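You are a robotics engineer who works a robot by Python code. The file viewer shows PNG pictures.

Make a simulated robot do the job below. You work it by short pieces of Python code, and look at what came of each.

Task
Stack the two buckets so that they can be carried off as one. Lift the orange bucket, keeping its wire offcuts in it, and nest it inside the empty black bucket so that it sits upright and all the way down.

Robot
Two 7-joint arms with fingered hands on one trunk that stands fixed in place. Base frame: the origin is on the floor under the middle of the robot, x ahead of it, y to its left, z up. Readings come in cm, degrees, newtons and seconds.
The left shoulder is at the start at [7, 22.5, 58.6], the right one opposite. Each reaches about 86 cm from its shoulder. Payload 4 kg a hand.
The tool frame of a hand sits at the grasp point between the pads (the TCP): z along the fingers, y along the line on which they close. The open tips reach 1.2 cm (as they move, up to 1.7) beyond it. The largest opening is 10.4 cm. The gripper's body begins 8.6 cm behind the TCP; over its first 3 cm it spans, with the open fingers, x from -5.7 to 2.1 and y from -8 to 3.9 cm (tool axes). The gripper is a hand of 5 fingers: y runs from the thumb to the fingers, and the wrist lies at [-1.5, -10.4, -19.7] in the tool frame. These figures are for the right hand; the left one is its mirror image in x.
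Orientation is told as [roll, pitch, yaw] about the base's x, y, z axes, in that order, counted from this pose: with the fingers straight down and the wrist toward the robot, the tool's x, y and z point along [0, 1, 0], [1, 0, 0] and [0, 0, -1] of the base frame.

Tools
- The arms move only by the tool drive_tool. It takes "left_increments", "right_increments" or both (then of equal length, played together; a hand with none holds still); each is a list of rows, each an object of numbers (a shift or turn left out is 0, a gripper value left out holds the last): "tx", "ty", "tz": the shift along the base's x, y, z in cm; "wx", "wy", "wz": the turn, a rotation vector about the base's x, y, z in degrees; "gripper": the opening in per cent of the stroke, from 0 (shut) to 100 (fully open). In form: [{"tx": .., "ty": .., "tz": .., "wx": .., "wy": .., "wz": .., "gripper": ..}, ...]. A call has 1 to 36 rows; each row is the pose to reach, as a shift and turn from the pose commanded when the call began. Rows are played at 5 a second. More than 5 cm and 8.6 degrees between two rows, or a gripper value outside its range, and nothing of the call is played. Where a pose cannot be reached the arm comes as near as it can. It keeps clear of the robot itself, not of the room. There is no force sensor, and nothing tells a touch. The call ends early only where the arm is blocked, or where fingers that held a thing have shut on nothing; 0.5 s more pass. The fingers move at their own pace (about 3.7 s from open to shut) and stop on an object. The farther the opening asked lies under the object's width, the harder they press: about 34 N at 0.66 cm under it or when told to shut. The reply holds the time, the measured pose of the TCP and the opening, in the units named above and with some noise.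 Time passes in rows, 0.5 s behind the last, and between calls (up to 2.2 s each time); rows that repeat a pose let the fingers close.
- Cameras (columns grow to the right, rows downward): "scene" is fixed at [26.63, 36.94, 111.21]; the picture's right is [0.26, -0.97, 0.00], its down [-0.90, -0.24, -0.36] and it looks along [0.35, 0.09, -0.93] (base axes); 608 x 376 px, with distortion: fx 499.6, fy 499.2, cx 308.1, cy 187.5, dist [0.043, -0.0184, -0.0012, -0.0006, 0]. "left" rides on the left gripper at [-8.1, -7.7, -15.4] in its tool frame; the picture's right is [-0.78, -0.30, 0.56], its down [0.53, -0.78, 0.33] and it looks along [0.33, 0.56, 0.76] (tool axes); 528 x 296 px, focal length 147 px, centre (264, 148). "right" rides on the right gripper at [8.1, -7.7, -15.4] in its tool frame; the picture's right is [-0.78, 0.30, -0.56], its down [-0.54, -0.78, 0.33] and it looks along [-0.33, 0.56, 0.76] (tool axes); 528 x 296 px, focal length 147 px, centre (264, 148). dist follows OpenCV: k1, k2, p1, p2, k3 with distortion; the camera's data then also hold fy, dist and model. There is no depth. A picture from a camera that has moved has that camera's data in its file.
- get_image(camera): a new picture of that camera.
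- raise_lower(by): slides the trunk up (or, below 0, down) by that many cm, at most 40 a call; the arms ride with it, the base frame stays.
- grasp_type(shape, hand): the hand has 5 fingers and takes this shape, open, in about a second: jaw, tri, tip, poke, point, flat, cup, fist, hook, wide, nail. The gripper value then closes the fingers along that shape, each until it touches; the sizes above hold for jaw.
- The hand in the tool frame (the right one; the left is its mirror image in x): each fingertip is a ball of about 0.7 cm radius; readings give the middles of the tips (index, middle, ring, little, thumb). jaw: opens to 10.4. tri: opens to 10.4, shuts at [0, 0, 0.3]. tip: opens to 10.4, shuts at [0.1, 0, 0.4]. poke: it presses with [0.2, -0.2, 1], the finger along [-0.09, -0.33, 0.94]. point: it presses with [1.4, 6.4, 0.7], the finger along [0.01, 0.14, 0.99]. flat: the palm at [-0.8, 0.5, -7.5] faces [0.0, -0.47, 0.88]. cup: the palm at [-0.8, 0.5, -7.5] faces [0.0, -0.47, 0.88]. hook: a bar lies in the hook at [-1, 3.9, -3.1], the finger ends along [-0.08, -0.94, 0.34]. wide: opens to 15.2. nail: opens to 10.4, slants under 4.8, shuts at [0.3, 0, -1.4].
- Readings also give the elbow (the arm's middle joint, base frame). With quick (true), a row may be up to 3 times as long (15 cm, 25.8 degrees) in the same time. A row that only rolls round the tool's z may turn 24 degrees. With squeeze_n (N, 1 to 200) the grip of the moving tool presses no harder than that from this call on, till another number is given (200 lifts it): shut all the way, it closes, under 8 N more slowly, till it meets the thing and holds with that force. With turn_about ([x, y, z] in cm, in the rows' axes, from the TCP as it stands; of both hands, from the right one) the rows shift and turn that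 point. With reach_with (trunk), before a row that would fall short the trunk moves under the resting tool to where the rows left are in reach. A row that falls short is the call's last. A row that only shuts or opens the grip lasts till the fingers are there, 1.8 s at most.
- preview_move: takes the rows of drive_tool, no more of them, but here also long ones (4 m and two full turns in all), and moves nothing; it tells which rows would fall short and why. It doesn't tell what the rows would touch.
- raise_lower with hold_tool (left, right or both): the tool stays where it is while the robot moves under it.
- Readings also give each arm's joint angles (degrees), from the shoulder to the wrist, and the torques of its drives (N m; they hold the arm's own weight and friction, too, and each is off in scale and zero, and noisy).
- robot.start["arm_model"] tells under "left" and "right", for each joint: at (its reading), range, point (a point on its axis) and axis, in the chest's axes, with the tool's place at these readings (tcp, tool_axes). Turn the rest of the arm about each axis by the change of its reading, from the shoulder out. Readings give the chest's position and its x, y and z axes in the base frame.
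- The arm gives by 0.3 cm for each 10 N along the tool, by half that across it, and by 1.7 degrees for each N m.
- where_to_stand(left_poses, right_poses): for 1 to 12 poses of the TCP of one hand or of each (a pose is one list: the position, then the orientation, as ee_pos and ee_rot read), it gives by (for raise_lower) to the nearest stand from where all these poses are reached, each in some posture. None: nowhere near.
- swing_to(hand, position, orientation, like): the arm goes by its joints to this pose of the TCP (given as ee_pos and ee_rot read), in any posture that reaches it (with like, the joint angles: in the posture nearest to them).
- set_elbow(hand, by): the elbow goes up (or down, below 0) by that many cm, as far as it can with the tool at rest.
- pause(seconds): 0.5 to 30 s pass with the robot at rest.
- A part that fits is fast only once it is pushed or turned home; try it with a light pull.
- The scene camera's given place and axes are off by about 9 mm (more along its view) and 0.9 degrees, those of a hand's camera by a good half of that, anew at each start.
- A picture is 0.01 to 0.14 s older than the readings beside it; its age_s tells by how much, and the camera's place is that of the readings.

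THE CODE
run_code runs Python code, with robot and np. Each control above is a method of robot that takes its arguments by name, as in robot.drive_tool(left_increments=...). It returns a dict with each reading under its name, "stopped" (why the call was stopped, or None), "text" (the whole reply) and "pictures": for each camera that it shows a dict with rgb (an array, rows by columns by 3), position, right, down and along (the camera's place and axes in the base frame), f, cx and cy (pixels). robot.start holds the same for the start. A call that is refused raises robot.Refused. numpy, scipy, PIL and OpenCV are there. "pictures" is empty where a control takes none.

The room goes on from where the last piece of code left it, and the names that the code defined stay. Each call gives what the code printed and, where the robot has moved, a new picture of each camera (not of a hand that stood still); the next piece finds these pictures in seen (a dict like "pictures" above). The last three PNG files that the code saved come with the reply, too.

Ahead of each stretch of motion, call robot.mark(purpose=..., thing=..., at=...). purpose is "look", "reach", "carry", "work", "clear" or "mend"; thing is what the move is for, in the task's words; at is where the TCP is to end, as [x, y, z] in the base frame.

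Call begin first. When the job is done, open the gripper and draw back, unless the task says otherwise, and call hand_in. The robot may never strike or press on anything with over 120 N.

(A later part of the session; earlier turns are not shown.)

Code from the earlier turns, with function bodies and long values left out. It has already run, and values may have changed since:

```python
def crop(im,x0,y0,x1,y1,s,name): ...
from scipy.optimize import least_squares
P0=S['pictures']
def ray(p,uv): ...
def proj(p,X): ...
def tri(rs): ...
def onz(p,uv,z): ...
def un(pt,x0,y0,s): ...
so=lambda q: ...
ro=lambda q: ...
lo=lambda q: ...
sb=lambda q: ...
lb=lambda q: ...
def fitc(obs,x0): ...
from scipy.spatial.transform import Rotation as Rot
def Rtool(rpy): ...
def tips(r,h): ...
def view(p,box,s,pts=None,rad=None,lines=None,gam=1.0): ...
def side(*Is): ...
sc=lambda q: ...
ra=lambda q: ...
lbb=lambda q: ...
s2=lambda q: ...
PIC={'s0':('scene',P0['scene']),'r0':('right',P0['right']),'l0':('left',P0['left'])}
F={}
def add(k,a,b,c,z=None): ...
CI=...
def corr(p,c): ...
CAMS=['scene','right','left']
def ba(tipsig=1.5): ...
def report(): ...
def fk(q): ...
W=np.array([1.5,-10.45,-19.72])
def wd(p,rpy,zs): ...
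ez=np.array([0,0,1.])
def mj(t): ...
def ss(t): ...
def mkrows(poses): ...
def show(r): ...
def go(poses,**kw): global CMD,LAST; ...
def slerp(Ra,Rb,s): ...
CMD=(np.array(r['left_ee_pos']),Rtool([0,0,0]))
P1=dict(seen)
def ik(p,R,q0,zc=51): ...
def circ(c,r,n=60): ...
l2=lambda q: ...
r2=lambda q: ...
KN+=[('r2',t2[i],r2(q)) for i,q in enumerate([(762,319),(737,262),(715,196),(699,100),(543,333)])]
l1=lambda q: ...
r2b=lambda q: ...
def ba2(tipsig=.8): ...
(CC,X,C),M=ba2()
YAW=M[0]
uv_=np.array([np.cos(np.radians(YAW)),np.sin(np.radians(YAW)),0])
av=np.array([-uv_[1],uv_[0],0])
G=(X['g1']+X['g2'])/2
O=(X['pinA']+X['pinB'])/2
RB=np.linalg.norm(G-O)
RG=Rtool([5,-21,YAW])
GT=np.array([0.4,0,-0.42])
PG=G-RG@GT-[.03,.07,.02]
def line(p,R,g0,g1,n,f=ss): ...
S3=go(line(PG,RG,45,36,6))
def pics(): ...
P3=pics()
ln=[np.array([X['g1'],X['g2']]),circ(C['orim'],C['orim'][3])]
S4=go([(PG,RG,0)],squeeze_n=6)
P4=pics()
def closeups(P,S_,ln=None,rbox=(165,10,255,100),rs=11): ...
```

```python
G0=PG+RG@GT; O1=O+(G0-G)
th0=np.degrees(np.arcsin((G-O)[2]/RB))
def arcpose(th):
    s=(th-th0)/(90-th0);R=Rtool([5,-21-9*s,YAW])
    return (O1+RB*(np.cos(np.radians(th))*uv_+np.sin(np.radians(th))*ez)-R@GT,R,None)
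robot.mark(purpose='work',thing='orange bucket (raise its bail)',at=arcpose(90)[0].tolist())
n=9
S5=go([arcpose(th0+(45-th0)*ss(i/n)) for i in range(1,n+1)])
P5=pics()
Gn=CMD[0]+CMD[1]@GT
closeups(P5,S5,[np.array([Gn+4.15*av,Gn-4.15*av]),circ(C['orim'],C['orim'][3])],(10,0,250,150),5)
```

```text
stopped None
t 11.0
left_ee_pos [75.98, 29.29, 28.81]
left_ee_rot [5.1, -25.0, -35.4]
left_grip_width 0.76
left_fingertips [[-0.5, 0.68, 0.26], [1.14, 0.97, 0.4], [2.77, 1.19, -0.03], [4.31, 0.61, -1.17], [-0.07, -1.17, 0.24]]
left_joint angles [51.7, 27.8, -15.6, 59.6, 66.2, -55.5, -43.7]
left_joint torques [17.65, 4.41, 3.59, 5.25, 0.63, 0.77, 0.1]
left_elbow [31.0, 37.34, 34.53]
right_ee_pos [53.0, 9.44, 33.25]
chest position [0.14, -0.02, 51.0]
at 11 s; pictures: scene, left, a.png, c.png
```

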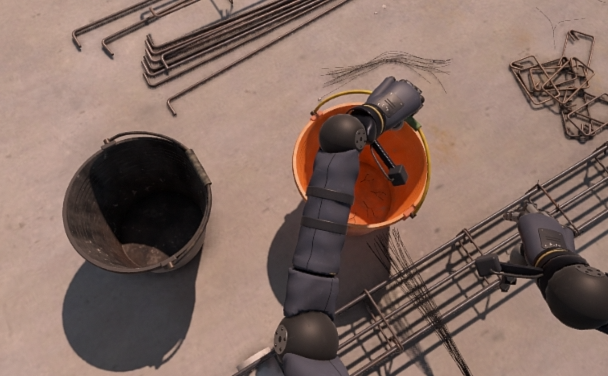

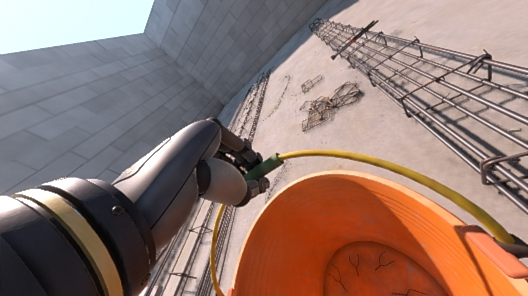

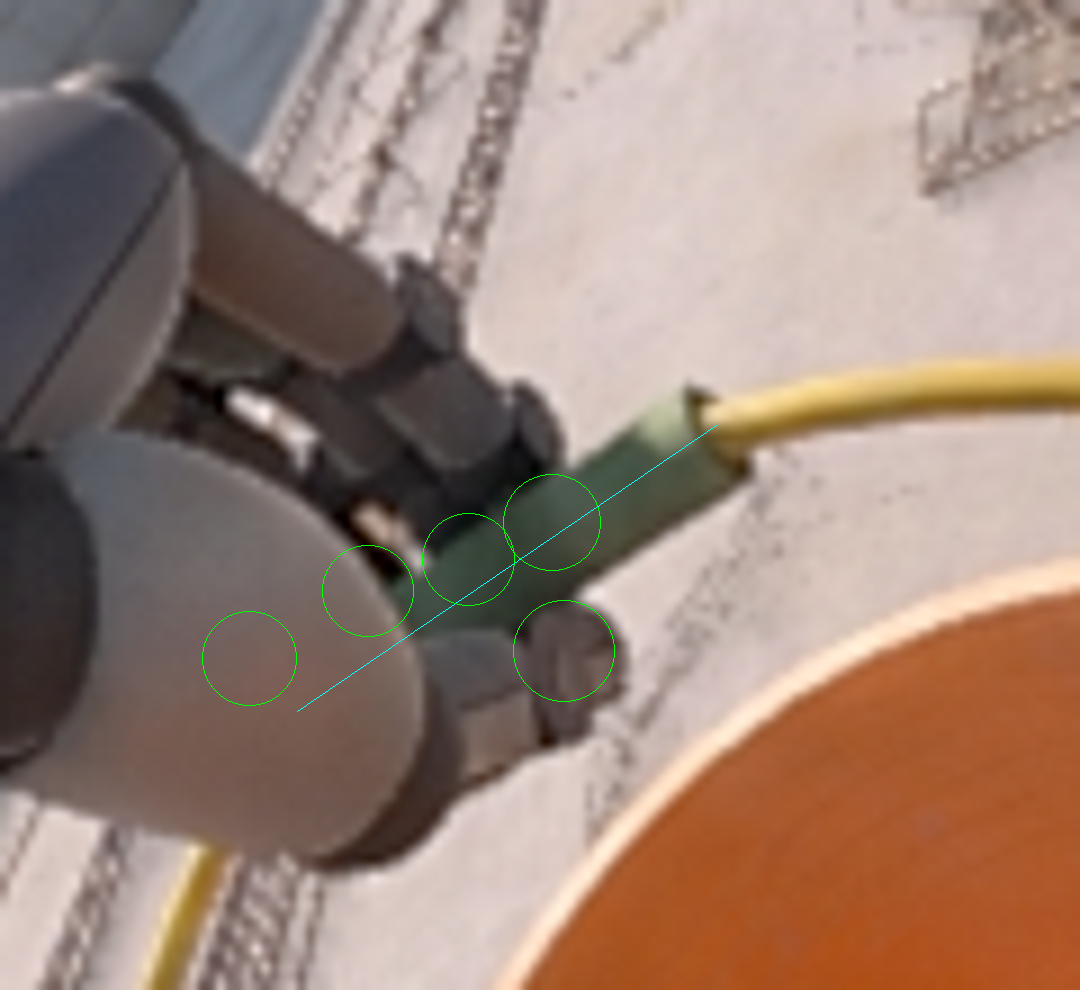

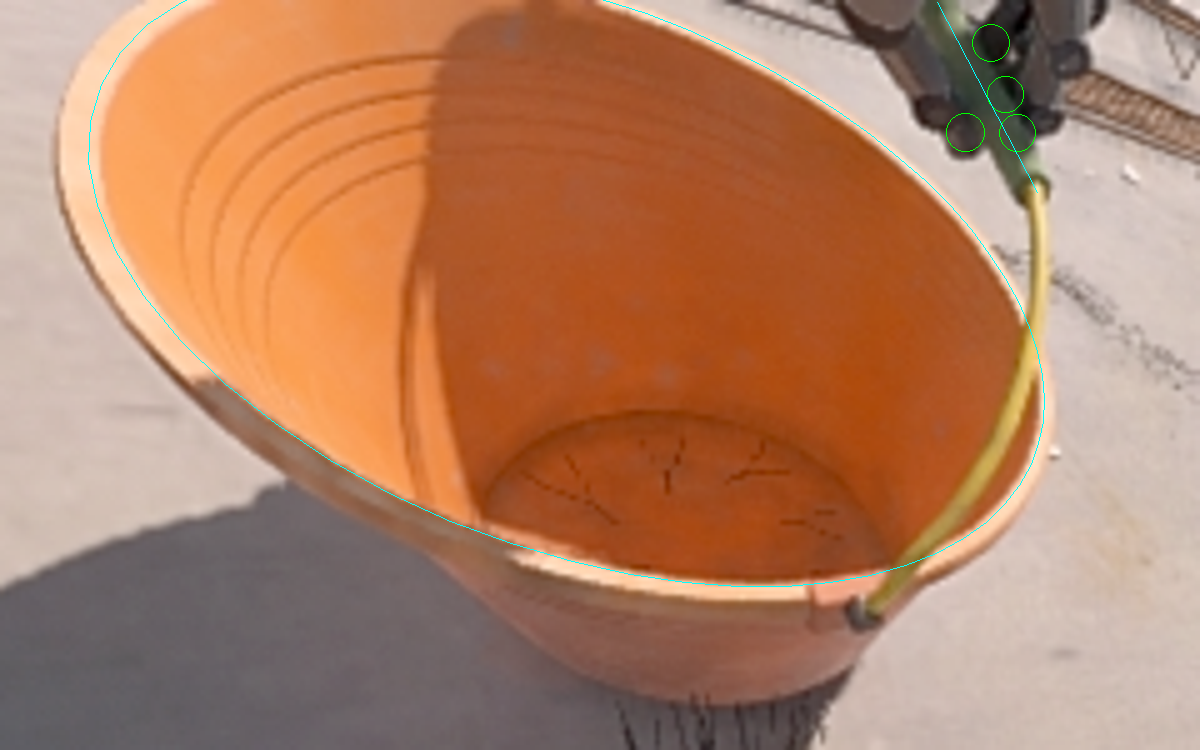

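```python
n=9
S6=go([arcpose(45+45*ss(i/n)) for i in range(1,n+1)])
P6=pics()
Gn=CMD[0]+CMD[1]@GT
closeups(P6,S6,[np.array([Gn+4.15*av,Gn-4.15*av]),circ(C['orim'],C['orim'][3])],(10,0,250,150),5)
```

```text
stopped None
t 13.2
left_ee_pos [68.58, 34.65, 32.7]
left_ee_rot [4.5, -29.9, -35.0]
left_grip_width 0.59
left_fingertips [[-0.59, 0.44, 0.32], [1.14, 0.87, 0.34], [2.77, 1.19, -0.03], [4.14, 0.83, -1.27], [0.07, -0.92, 0.18]]
left_joint angles [38.6, 38.7, -5.7, 79.4, 74.1, -59.3, -39.2]
left_joint torques [16.04, 8.08, 4.98, 5.44, 0.94, 1.31, -0.07]
left_elbow [24.97, 43.31, 31.94]
right_ee_pos [53.01, 9.45, 33.23]
chest position [0.15, -0.01, 51.0]
at 13 s; pictures: scene, left, a.png, c.png
```

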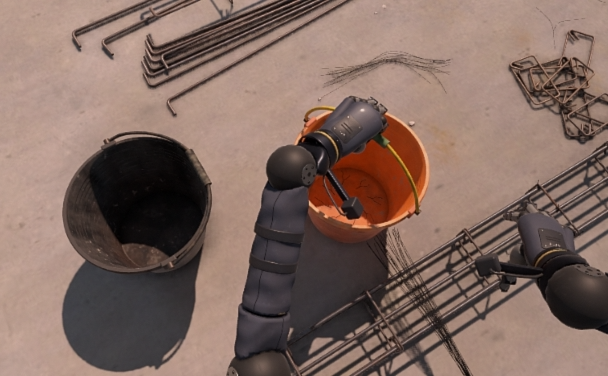

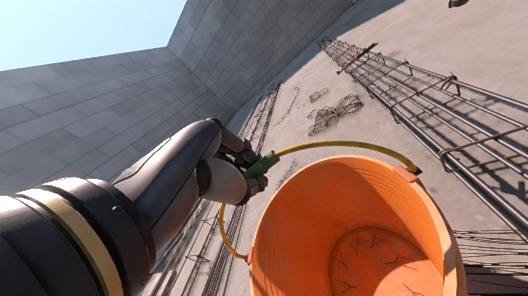

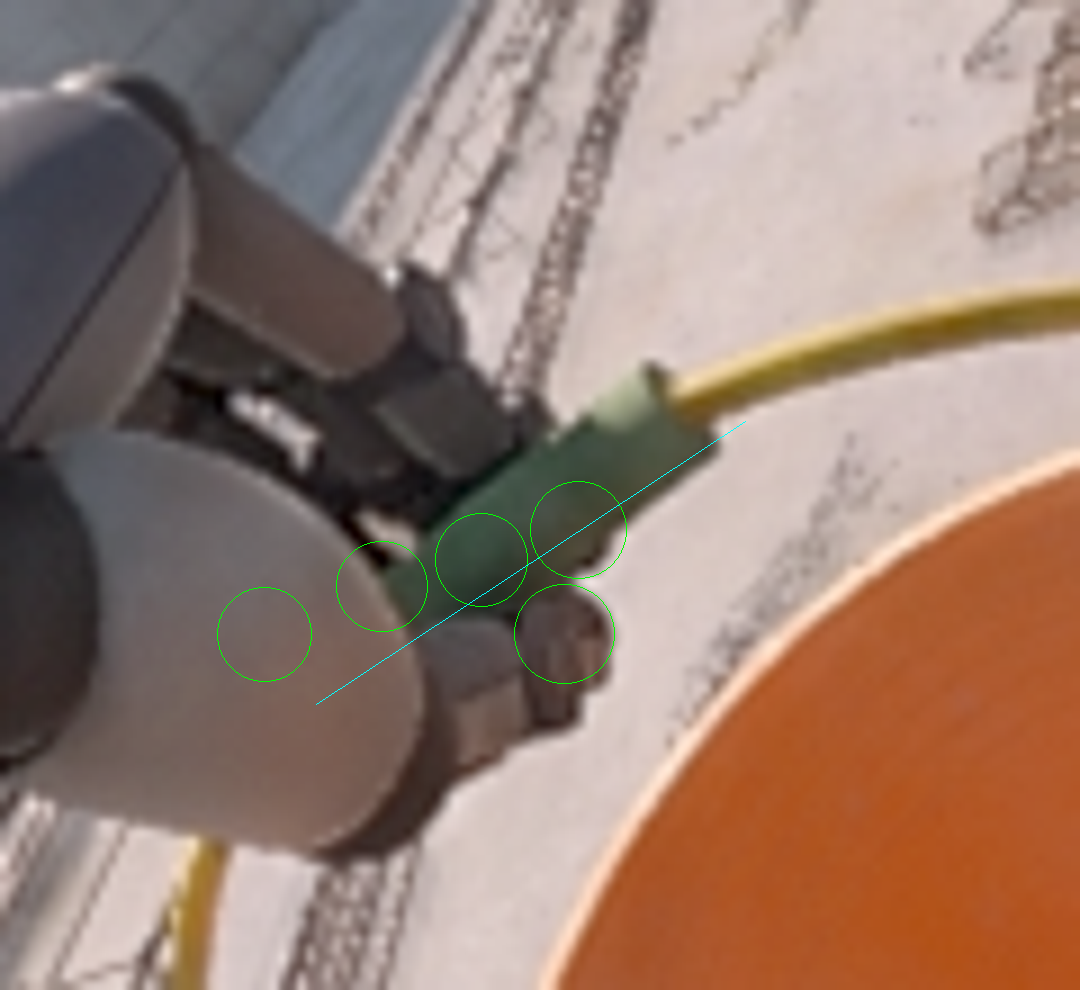

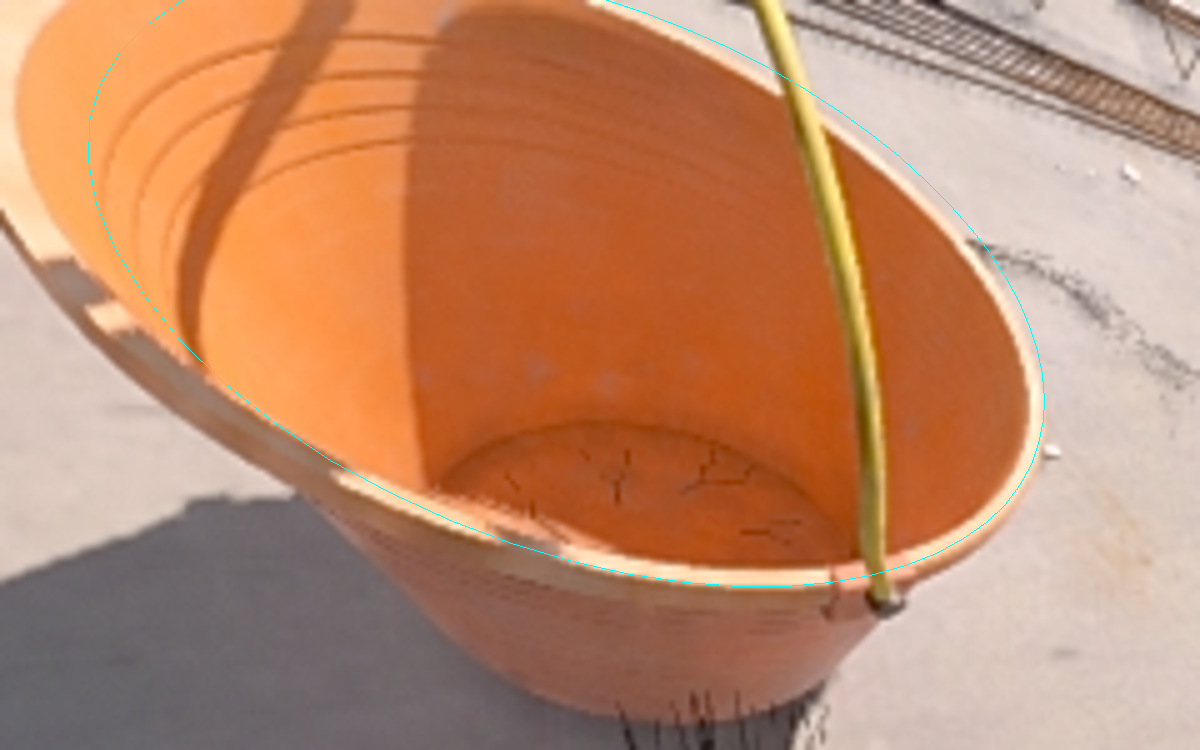

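```python
view(P6['left'],(200,120,480,296),5).save('a.png')
view(P6['scene'],(280,85,450,255),6).save('b.png')
view(P6['right'],(0,0,240,160),5).save('c.png')
```

```text
at 13 s; pictures: a.png, b.png, c.png
```

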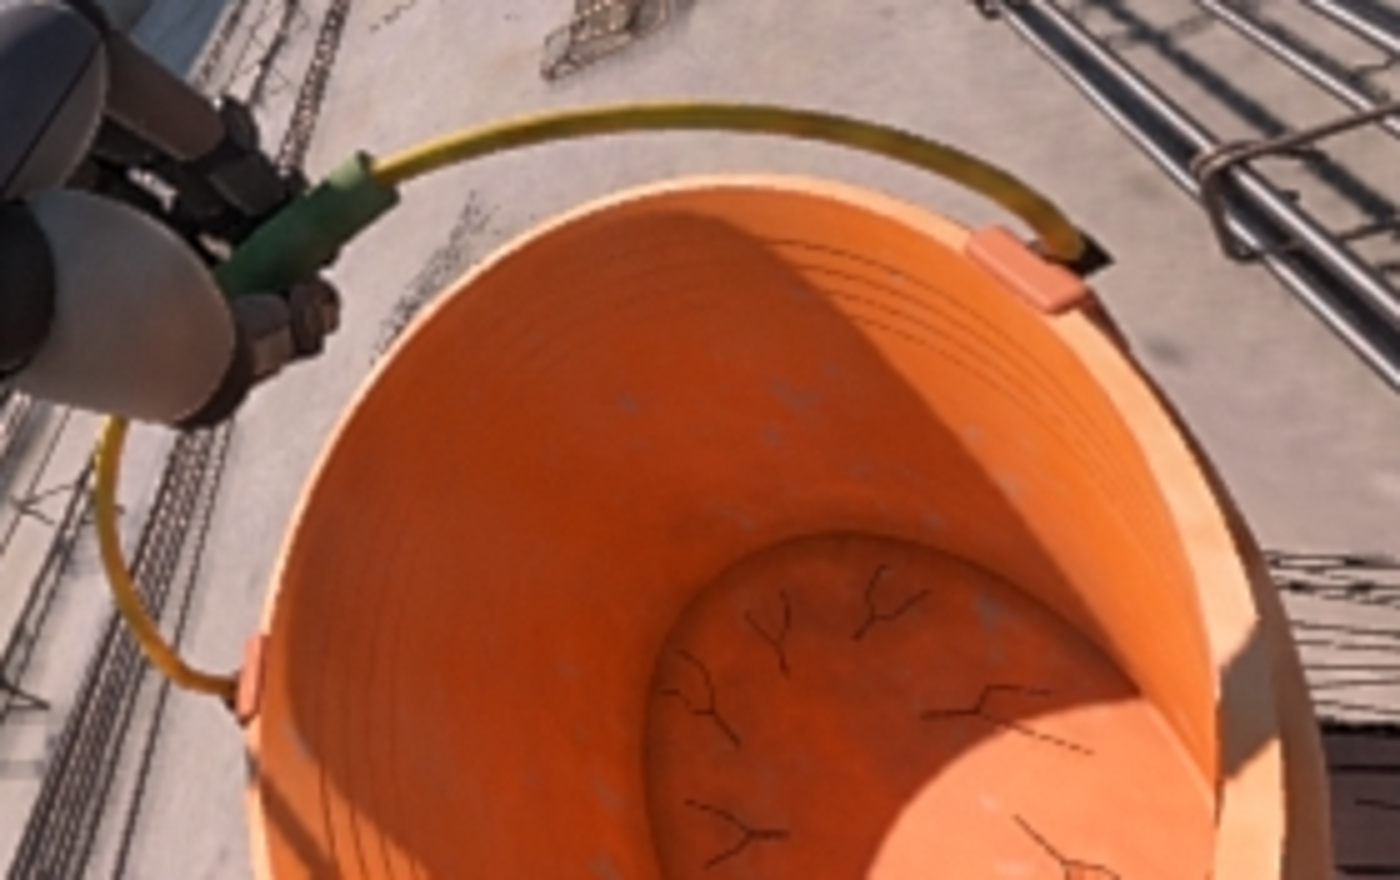

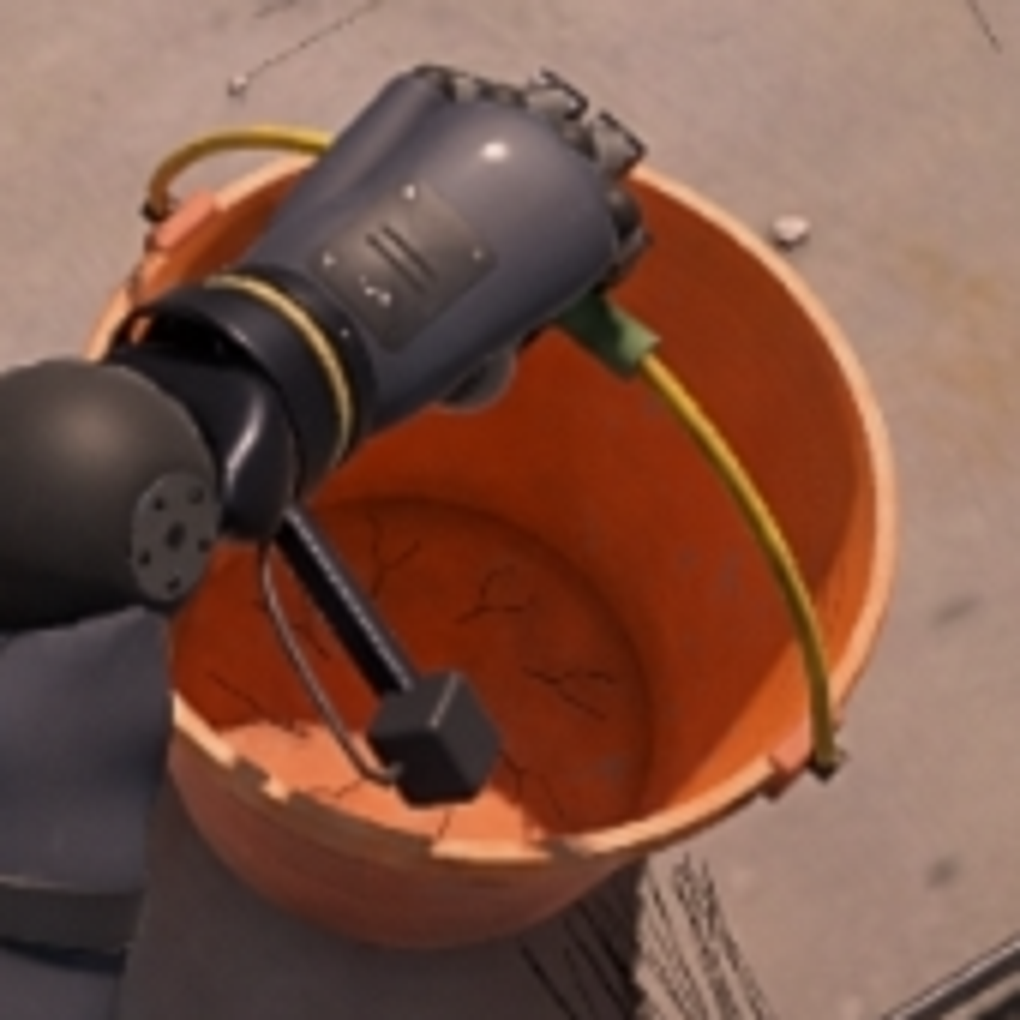

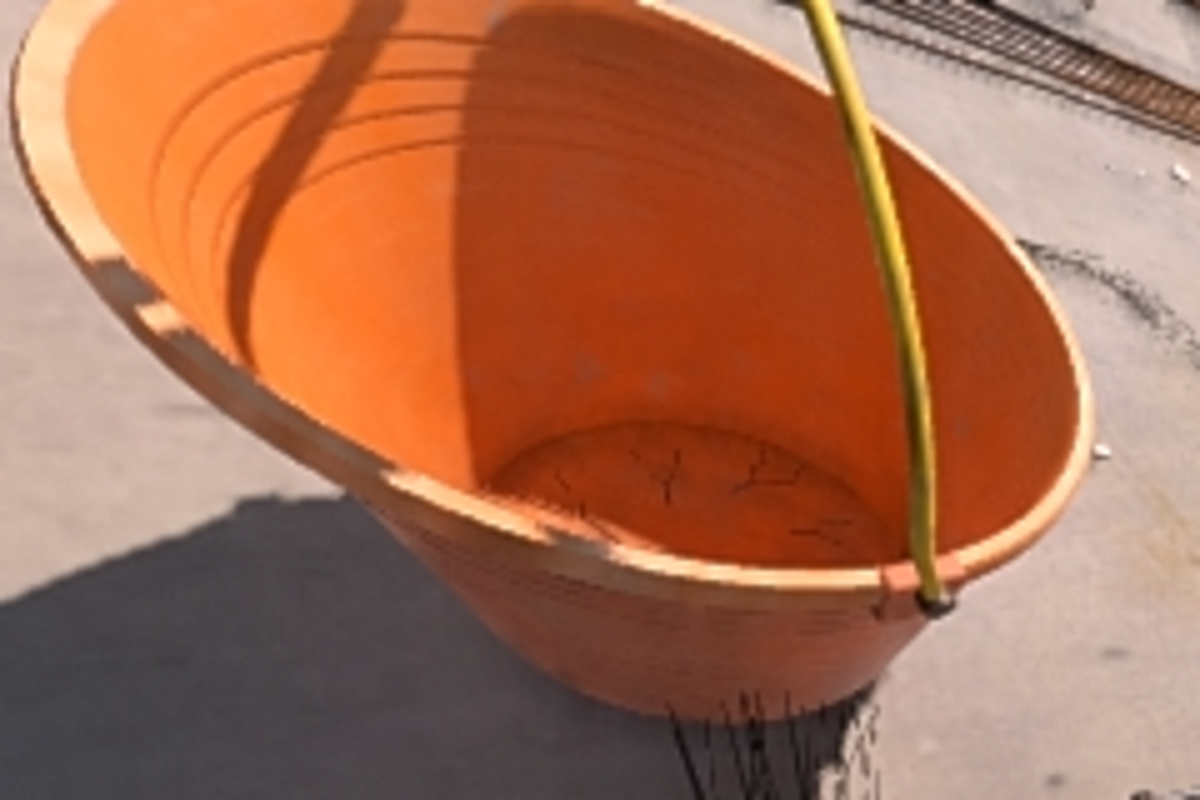

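```python
def fitb(P,rim,bot,pins,x0):
    Q={c:corr(P[c],CC[c]) for c in P}
    def res(x):
        R=Rot.from_euler('xyz',x[3:],degrees=True).as_matrix();n=R[:,2];r=[]
        for obs,c,rad in((rim,x[:3],13.33),(bot,x[:3]-19.7*n,9.42)):
            for cam,uv in obs:
                o,d=ray(Q[cam],uv);Y=o+d*((c-o)@n)/(d@n);r.append(np.linalg.norm(Y-c)-rad)
        for cam,sg,uv in pins:
            o,d=ray(Q[cam],uv);r+=list(np.cross(x[:3]+R@[0,sg*14.6,-.2]-o,d))
        return r
    o=least_squares(res,x0,loss='soft_l1',f_scale=.2);x=o.x;R=Rot.from_euler('xyz',x[3:],degrees=True).as_matrix()
    print('rim',x[:3],'rpy',x[3:],'bottom',x[:3]-20.1*R[:,2],'rms',np.std(o.fun).round(2));return x
la=lambda q:un(q,200,120,5);rc=lambda q:un(q,0,0,5)
rim=[('left',la(q)) for q in [(275,600),(325,460),(430,315),(580,212),(740,182),(900,215),(1140,410),(1215,590),(1250,820)]]+[('scene',so(q)) for q in [(700,208),(820,320),(882,480),(868,630),(680,825),(560,852),(380,838),(200,738),(110,325),(260,178)]]+[('right',rc(q)) for q in [(42,100),(75,210),(250,395),(450,500),(640,562),(800,580),(1030,525),(1087,420),(1040,285),(930,170),(720,35)]]
bot=[('left',la(q)) for q in [(655,850),(647,720),(700,595),(830,532),(980,570),(1110,665)]]+[('scene',so(q)) for q in [(400,497),(530,535),(620,620),(652,720)]]+[('right',rc(q)) for q in [(500,475),(570,433),(660,421),(780,447),(870,500)]]
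pins=[('left',1,la((235,695))),('left',-1,la((1085,255))),('scene',1,so((158,210))),('scene',-1,so((826,762))),('right',-1,rc((935,603)))]
xb=fitb(P6,rim,bot,pins,[68,35,21,0,0,-35])
g2=tri([ray(corr(P6['left'],CC['left']),la((378,177))),ray(corr(P6['scene'],CC['scene']),so((643,360)))]);print(g2,CMD[1].T@(g2[0]-S6['left_ee_pos']))
```

```text
rim [67.89 35.31 20.66] rpy [ -1.76   4.38 -30.17] bottom [66.25 35.55  0.63] rms 0.35
(array([67.46, 31.88, 33.22]), [0.11, 0.11]) [-2.89  0.85 -0.37]
at 13 s; pictures: none, as the robot has not moved
```

```python
robot.mark(purpose='carry',thing='orange bucket',at=[49.5,74.3,36])
S7=go(line(CMD[0]+[0,0,6],CMD[1],0,0,8,mj),squeeze_n=20)
P7=pics()
view(corr(P7['left'],CC['left']),(200,120,480,296),5,tips(S7,'left'),.7).save('a.png')
view(P7['scene'],(280,65,450,255),6).save('b.png')
view(P7['right'],(0,0,240,160),5).save('c.png')
```

```text
stopped None
t 15.0
left_ee_pos [68.56, 34.55, 38.58]
left_ee_rot [4.9, -30.2, -35.1]
left_grip_width 0.24
left_fingertips [[-0.87, 0.23, 0.24], [1.17, 0.27, 0.06], [2.69, 0.94, -0.12], [4.1, 0.8, -1.13], [-0.15, -0.82, 0.12]]
left_joint angles [44.9, 40.3, -6.8, 81.0, 73.0, -63.8, -33.8]
left_joint torques [16.55, 7.17, 4.77, 4.96, 0.73, 1.42, 0.07]
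left_elbow [26.23, 44.05, 34.62]
right_ee_pos [53.01, 9.45, 33.22]
chest position [0.16, -0.01, 51.0]
at 15 s; pictures: scene, left, a.png, b.png, c.png
```

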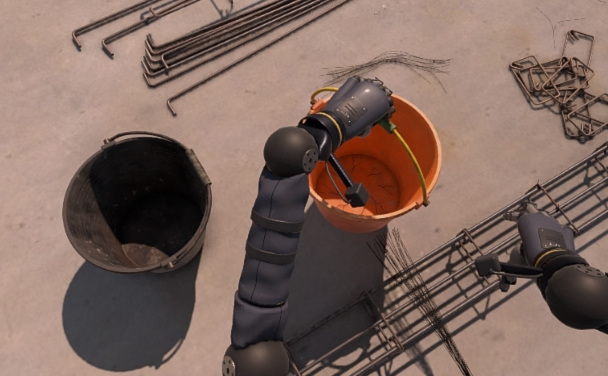

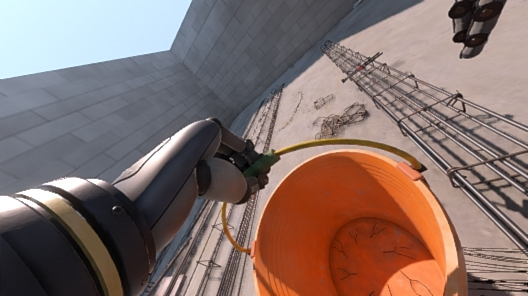

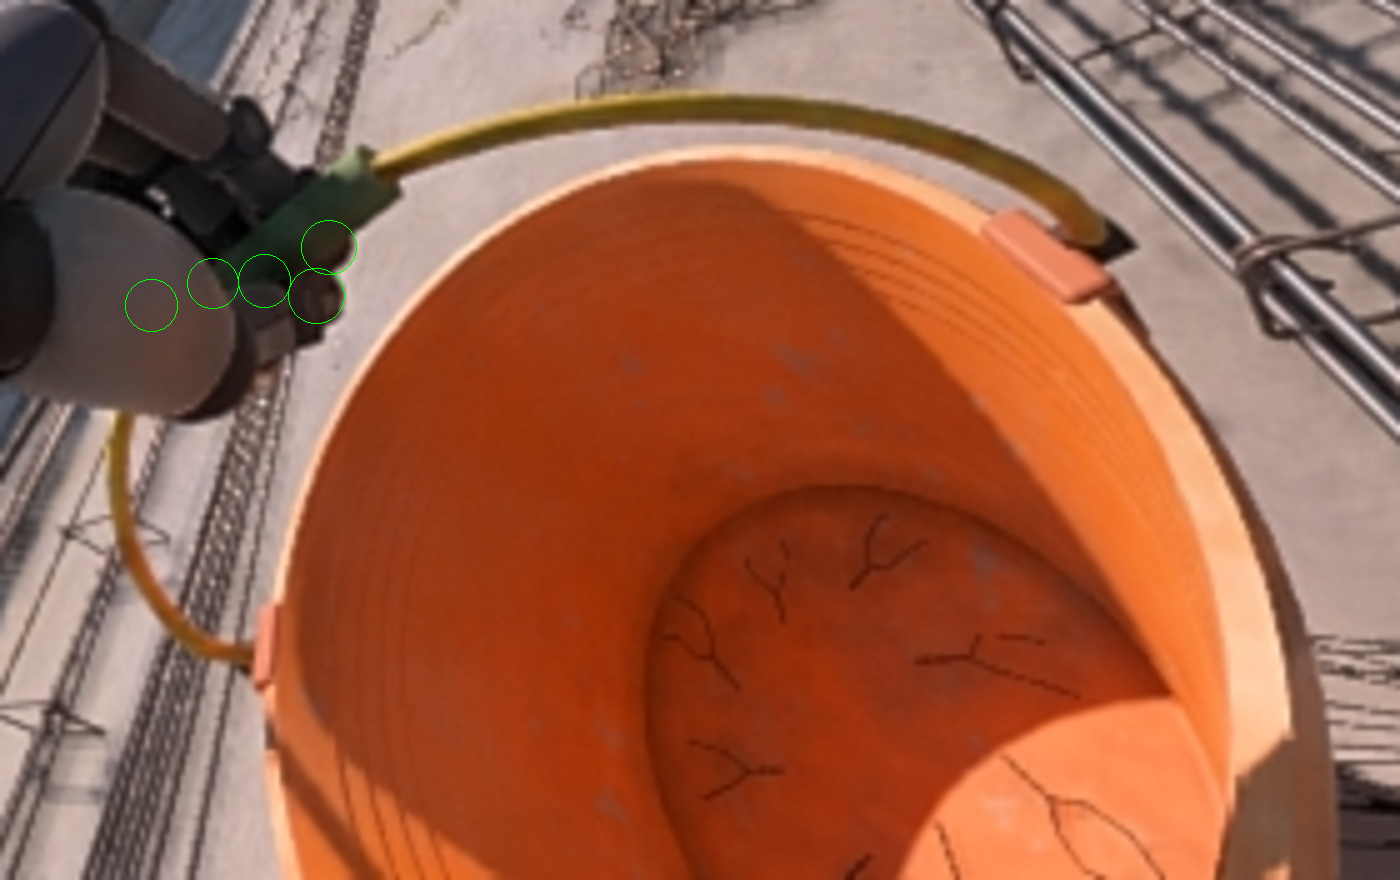

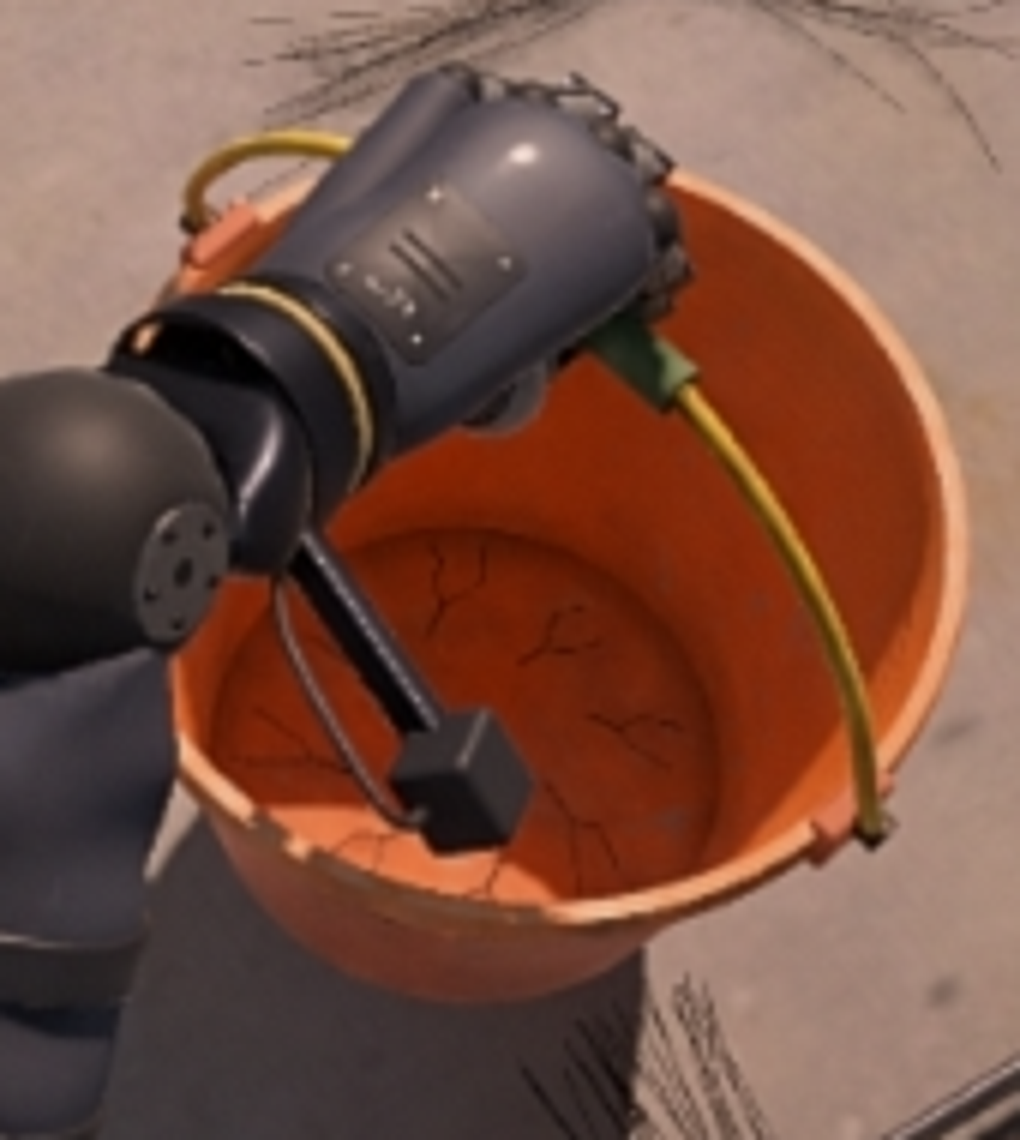

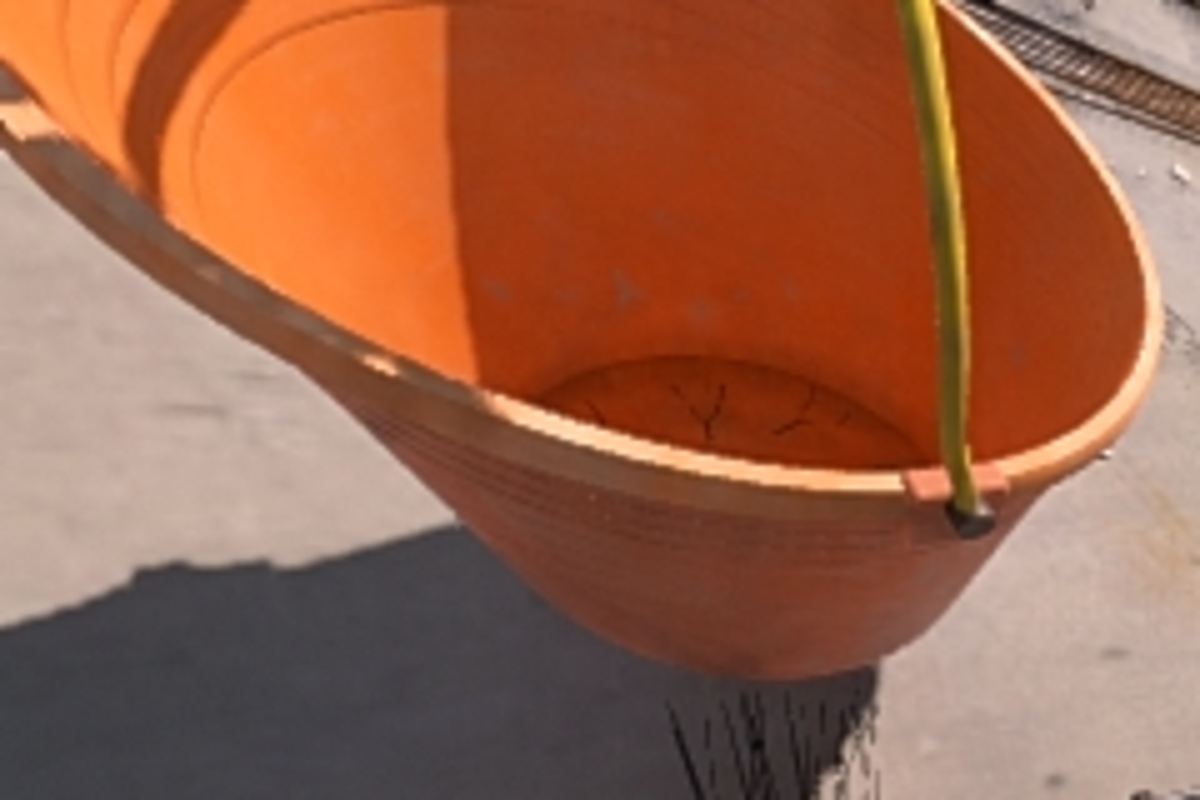

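```python
s7=lambda q:un(q,280,65,6)
rim=[('left',la(q)) for q in [(288,560),(330,425),(430,290),(580,183),(740,152),(900,183),(1160,385),(1230,560),(1260,720)]]+[('scene',s7(q)) for q in [(750,210),(880,325),(950,490),(935,660),(740,872),(600,913),(400,888),(215,785),(285,197)]]+[('right',rc(q)) for q in [(30,120),(210,270),(380,365),(560,428),(720,468),(860,483),(1070,445),(1150,330),(1115,190),(1020,70)]]
bot=[('left',la(q)) for q in [(680,850),(647,700),(700,545),(840,485),(1000,530),(1130,640)]]+[('scene',s7(q)) for q in [(450,528),(590,565),(680,645),(718,760),(213,730)]]+[('right',rc(q)) for q in [(545,397),(610,364),(690,355),(800,378),(890,430)]]
pins=[('left',1,la((255,660))),('left',-1,la((1105,240))),('scene',1,s7((195,222))),('scene',-1,s7((875,830))),('right',-1,rc((970,518)))]
xb=fitb(P7,rim,bot,pins,[68,35,26,0,0,-30])
Qs=corr(P0['scene'],CC['scene'])
bA,bB=onz(Qs,sb((338,157)),20),onz(Qs,sb((724,897)),20);bg1,bg2=onz(Qs,sb((833,213)),21.1),onz(Qs,sb((950,413)),21.1)
B=np.r_[C['brim'][:3]]
print(B,(bA+bB)/2,[ (np.degrees(np.arctan2(*(p-B)[1::-1])).round(0),np.linalg.norm((p-B)[:2]).round(1)) for p in (bA,bB,bg1,bg2,(bg1+bg2)/2)])
```

```text
rim [67.79 34.66 26.91] rpy [ -2.72   0.71 -32.62] bottom [67.06 33.99  6.83] rms 0.14
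[49.46 74.93 20.17] [49.61 75.12 20.  ] [(np.float64(45.0), np.float64(14.8)), (np.float64(-135.0), np.float64(14.3)), (np.float64(-27.0), np.float64(13.7)), (np.float64(-62.0), np.float64(13.7)), (np.float64(-45.0), np.float64(13.0))]
at 15 s; pictures: none, as the robot has not moved
```

```python
Rz=lambda d:Rot.from_euler('z',d,degrees=True).as_matrix()
dy=31.5
RC=Rz(dy)@Rot.from_rotvec(np.radians(2.0)*uv_).as_matrix()@CMD[1]
off=Rz(dy)@np.array([-0.65,0.3,0])   # bucket axis from the TCP
PC=np.r_[(B+[.07,.1,0]-off)[:2],57.2];print(PC,np.linalg.norm(PC+RC@W-[7.15,22.5,51]))
n=27;path=[]
for i in range(1,n+1):
    t=i/n;s=mj(np.clip((t-.13)/.87,0,1));p=CMD[0]+(PC-CMD[0])*s;p[2]=CMD[0][2]+(PC[2]-CMD[0][2])*mj(min(1,t/.52))
    path.append((p,slerp(CMD[1],RC,s),None))
pv=robot.preview_move(left_increments=mkrows(path))['text'];print(pv)
if pv.startswith('every row'):
    robot.mark(purpose='carry',thing='orange bucket',at=[PC[0],PC[1],35.0])
    S8=go(path);P8=pics()
    view(P8['left'],(180,100,500,296),4).save('a.png')
    view(corr(P8['scene'],CC['scene']),(0,60,240,310),5,None,None,[circ(B,13.43)],gam=.8).save('b.png')
```

```text
[50.24 75.12 57.2 ] 61.167793603195726
every row is in reach
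left fingertips at the last pose, as now bent (base frame): [[50.8, 74.3, 56.9], [50.7, 76.2, 57.3], [51.2, 77.8, 58.0], [50.6, 79.1, 59.0], [49.8, 75.1, 56.6]]
stopped None
t 21.2
left_ee_pos [50.55, 75.16, 57.08]
left_ee_rot [7.5, -29.7, -4.9]
left_grip_width 0.17
left_fingertips [[-0.62, 0.29, 0.39], [0.93, 0.2, 0.04], [2.69, 0.94, -0.12], [4.13, 0.65, -1.2], [-0.15, -0.82, 0.12]]
left_joint angles [82.9, 69.1, -4.6, 41.3, 66.6, -81.8, -49.8]
left_joint torques [9.63, 2.56, 2.09, 6.16, 1.16, 1.24, -0.08]
left_elbow [19.35, 53.4, 51.53]
right_ee_pos [53.0, 9.46, 33.23]
chest position [0.15, 0.01, 51.0]
at 21 s; pictures: scene, left, a.png, b.png
```

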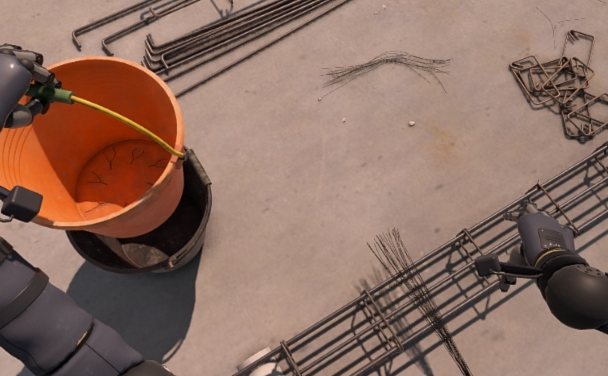

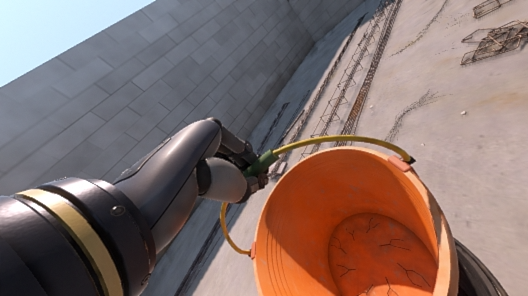

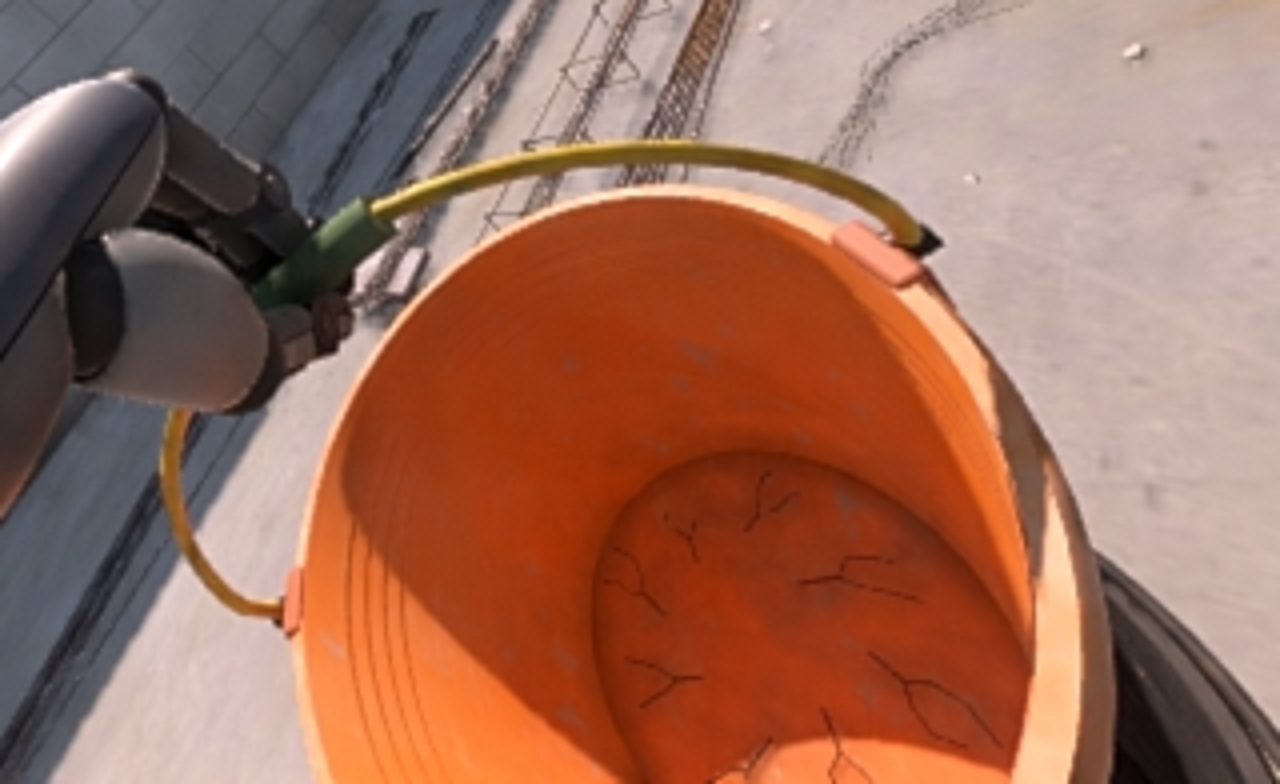

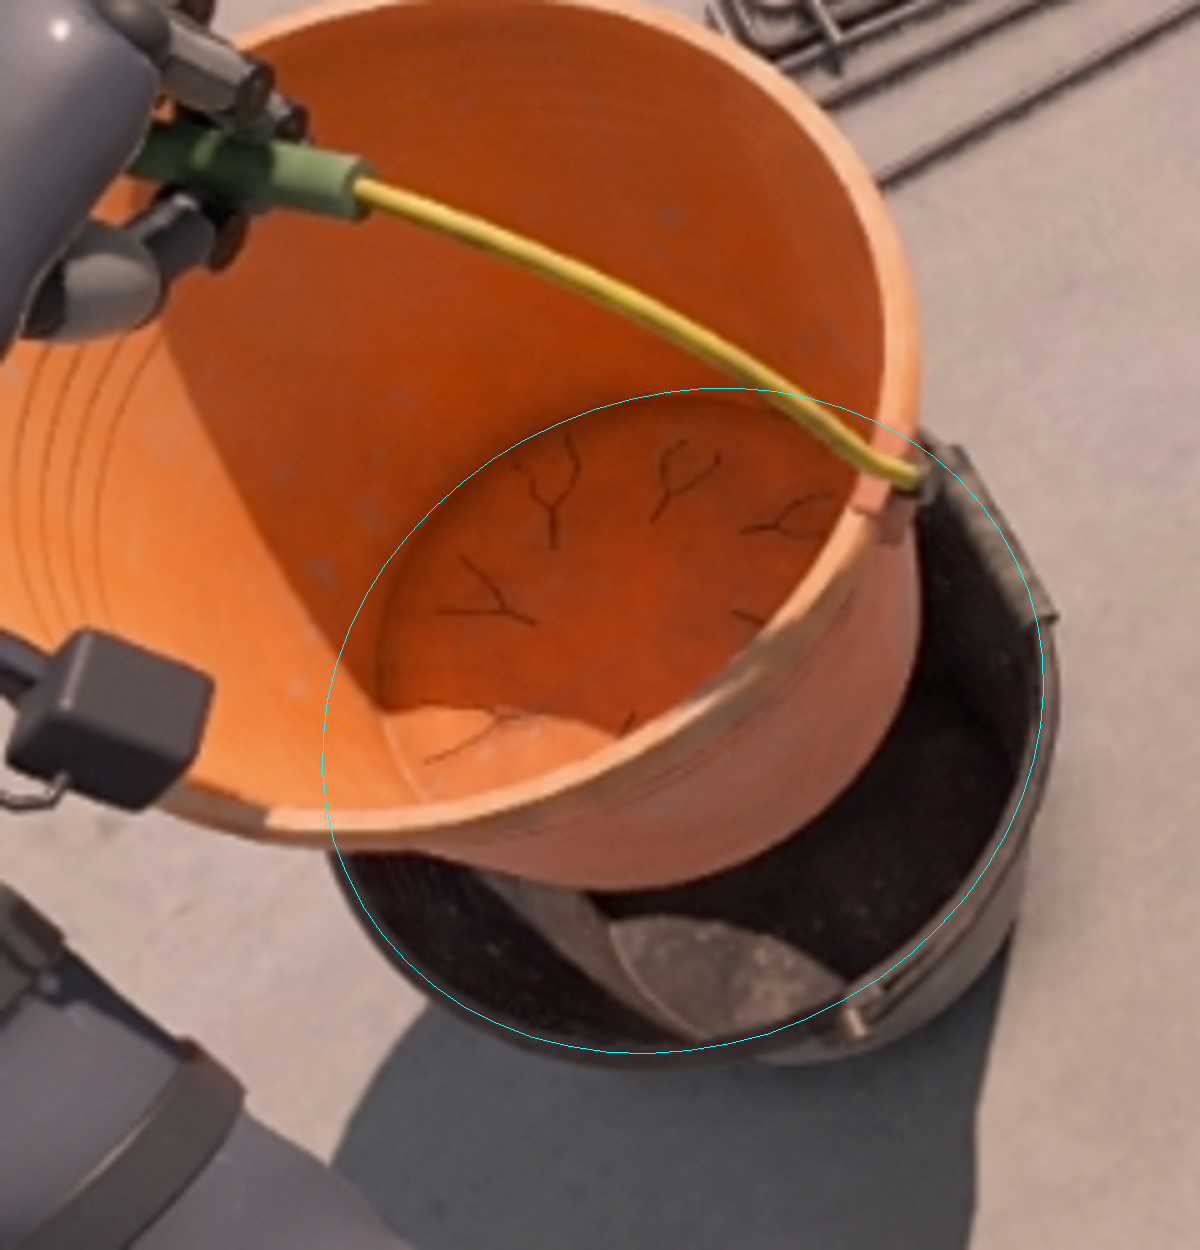

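```python
s8=lambda q:un(q,0,60,5);l8=lambda q:un(q,180,100,4)
rim=[('left',l8(q)) for q in [(318,770),(305,540),(345,400),(425,290),(540,215),(670,190),(790,212),(950,335),(1025,480),(1058,650),(1048,770)]]+[('scene',s8(q)) for q in [(290,22),(680,22),(800,110),(875,225),(902,360),(830,570),(720,695),(570,785),(400,820),(280,820)]]
bot=[('left',l8(q)) for q in [(620,750),(593,620),(635,500),(750,452),(880,490),(990,590)]]+[('scene',s8(q)) for q in [(415,785),(380,660),(420,530),(520,440),(660,398),(760,408)]]
pins=[('left',1,l8((283,610))),('left',-1,l8((922,240))),('scene',-1,s8((915,482)))]
xb=fitb(P8,rim,bot,pins,[50,75,45,0,0,0]);print(B)
Q8=corr(P8['left'],CC['left'])
view(Q8,(430,220,528,296),10,None,None,[circ(B,12.95,200),circ(B,13.85,200)],gam=.6).save('a.png')
for a,b in (((411.5,124),(1133,50)),((344,120),(971,177))):print(onz(Qs,a,.4),onz(Q8,l8(b),.4))
```

```text
rim [50.43 75.3  45.54] rpy [-0.3   0.33  2.14] bottom [50.32 75.19 25.44] rms 0.16
[49.46 74.93 20.17]
[90.63 24.54  0.4 ] [91.58 24.56  0.4 ]
[87.45 41.15  0.4 ] [88.17 41.48  0.4 ]
at 21 s; pictures: a.png
```

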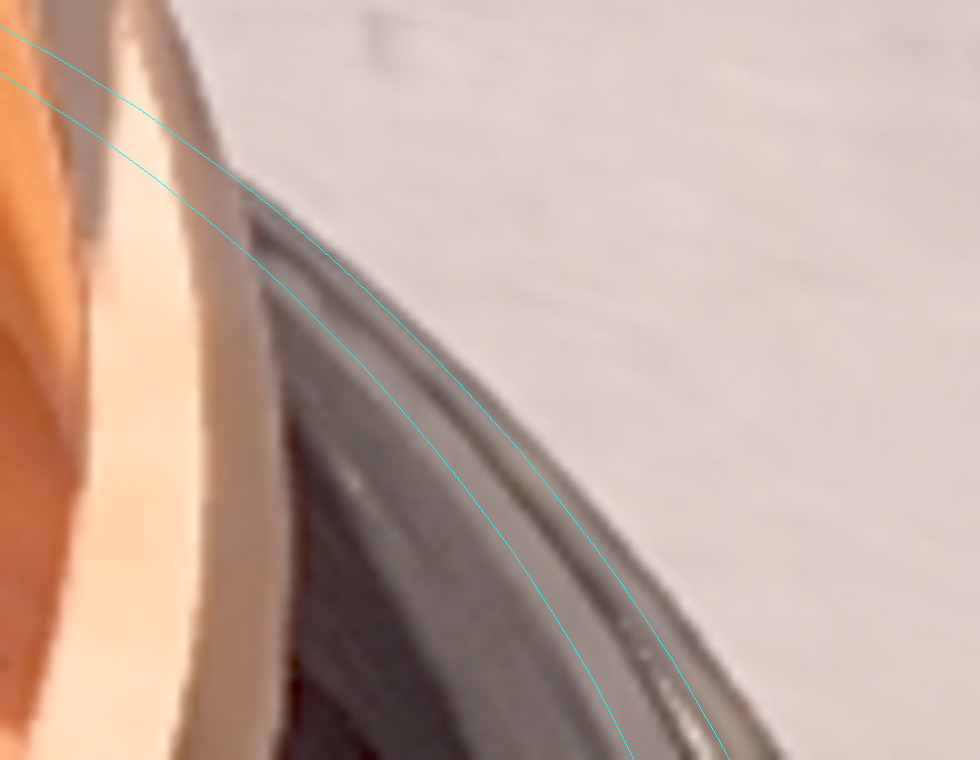

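```python
PD=np.array([PC[0]-.6,PC[1]-.15,38.4])
S9=go(line(PD,RC,0,None,14,mj));P9=pics()
view(P9['left'],(180,100,500,296),4).save('a.png')
view(corr(P9['scene'],CC['scene']),(20,95,230,290),6,None,None,[circ(B,13.43)],gam=.8).save('b.png')
```

```text
stopped None
t 24.3
left_ee_pos [49.72, 74.91, 38.33]
left_ee_rot [7.0, -29.9, -4.8]
left_grip_width 0.1
left_fingertips [[-0.62, 0.29, 0.39], [0.99, 0.14, 0.08], [2.69, 0.94, -0.12], [4.13, 0.65, -1.2], [-0.15, -0.82, 0.12]]
left_joint angles [22.7, 61.9, 36.6, 57.3, 77.9, -69.2, -55.1]
left_joint torques [7.99, 18.18, 3.49, 6.42, 1.2, 1.18, 0.05]
left_elbow [13.96, 51.94, 38.31]
right_ee_pos [53.01, 9.46, 33.22]
chest position [0.15, 0.01, 51.05]
at 24 s; pictures: scene, left, a.png, b.png
```

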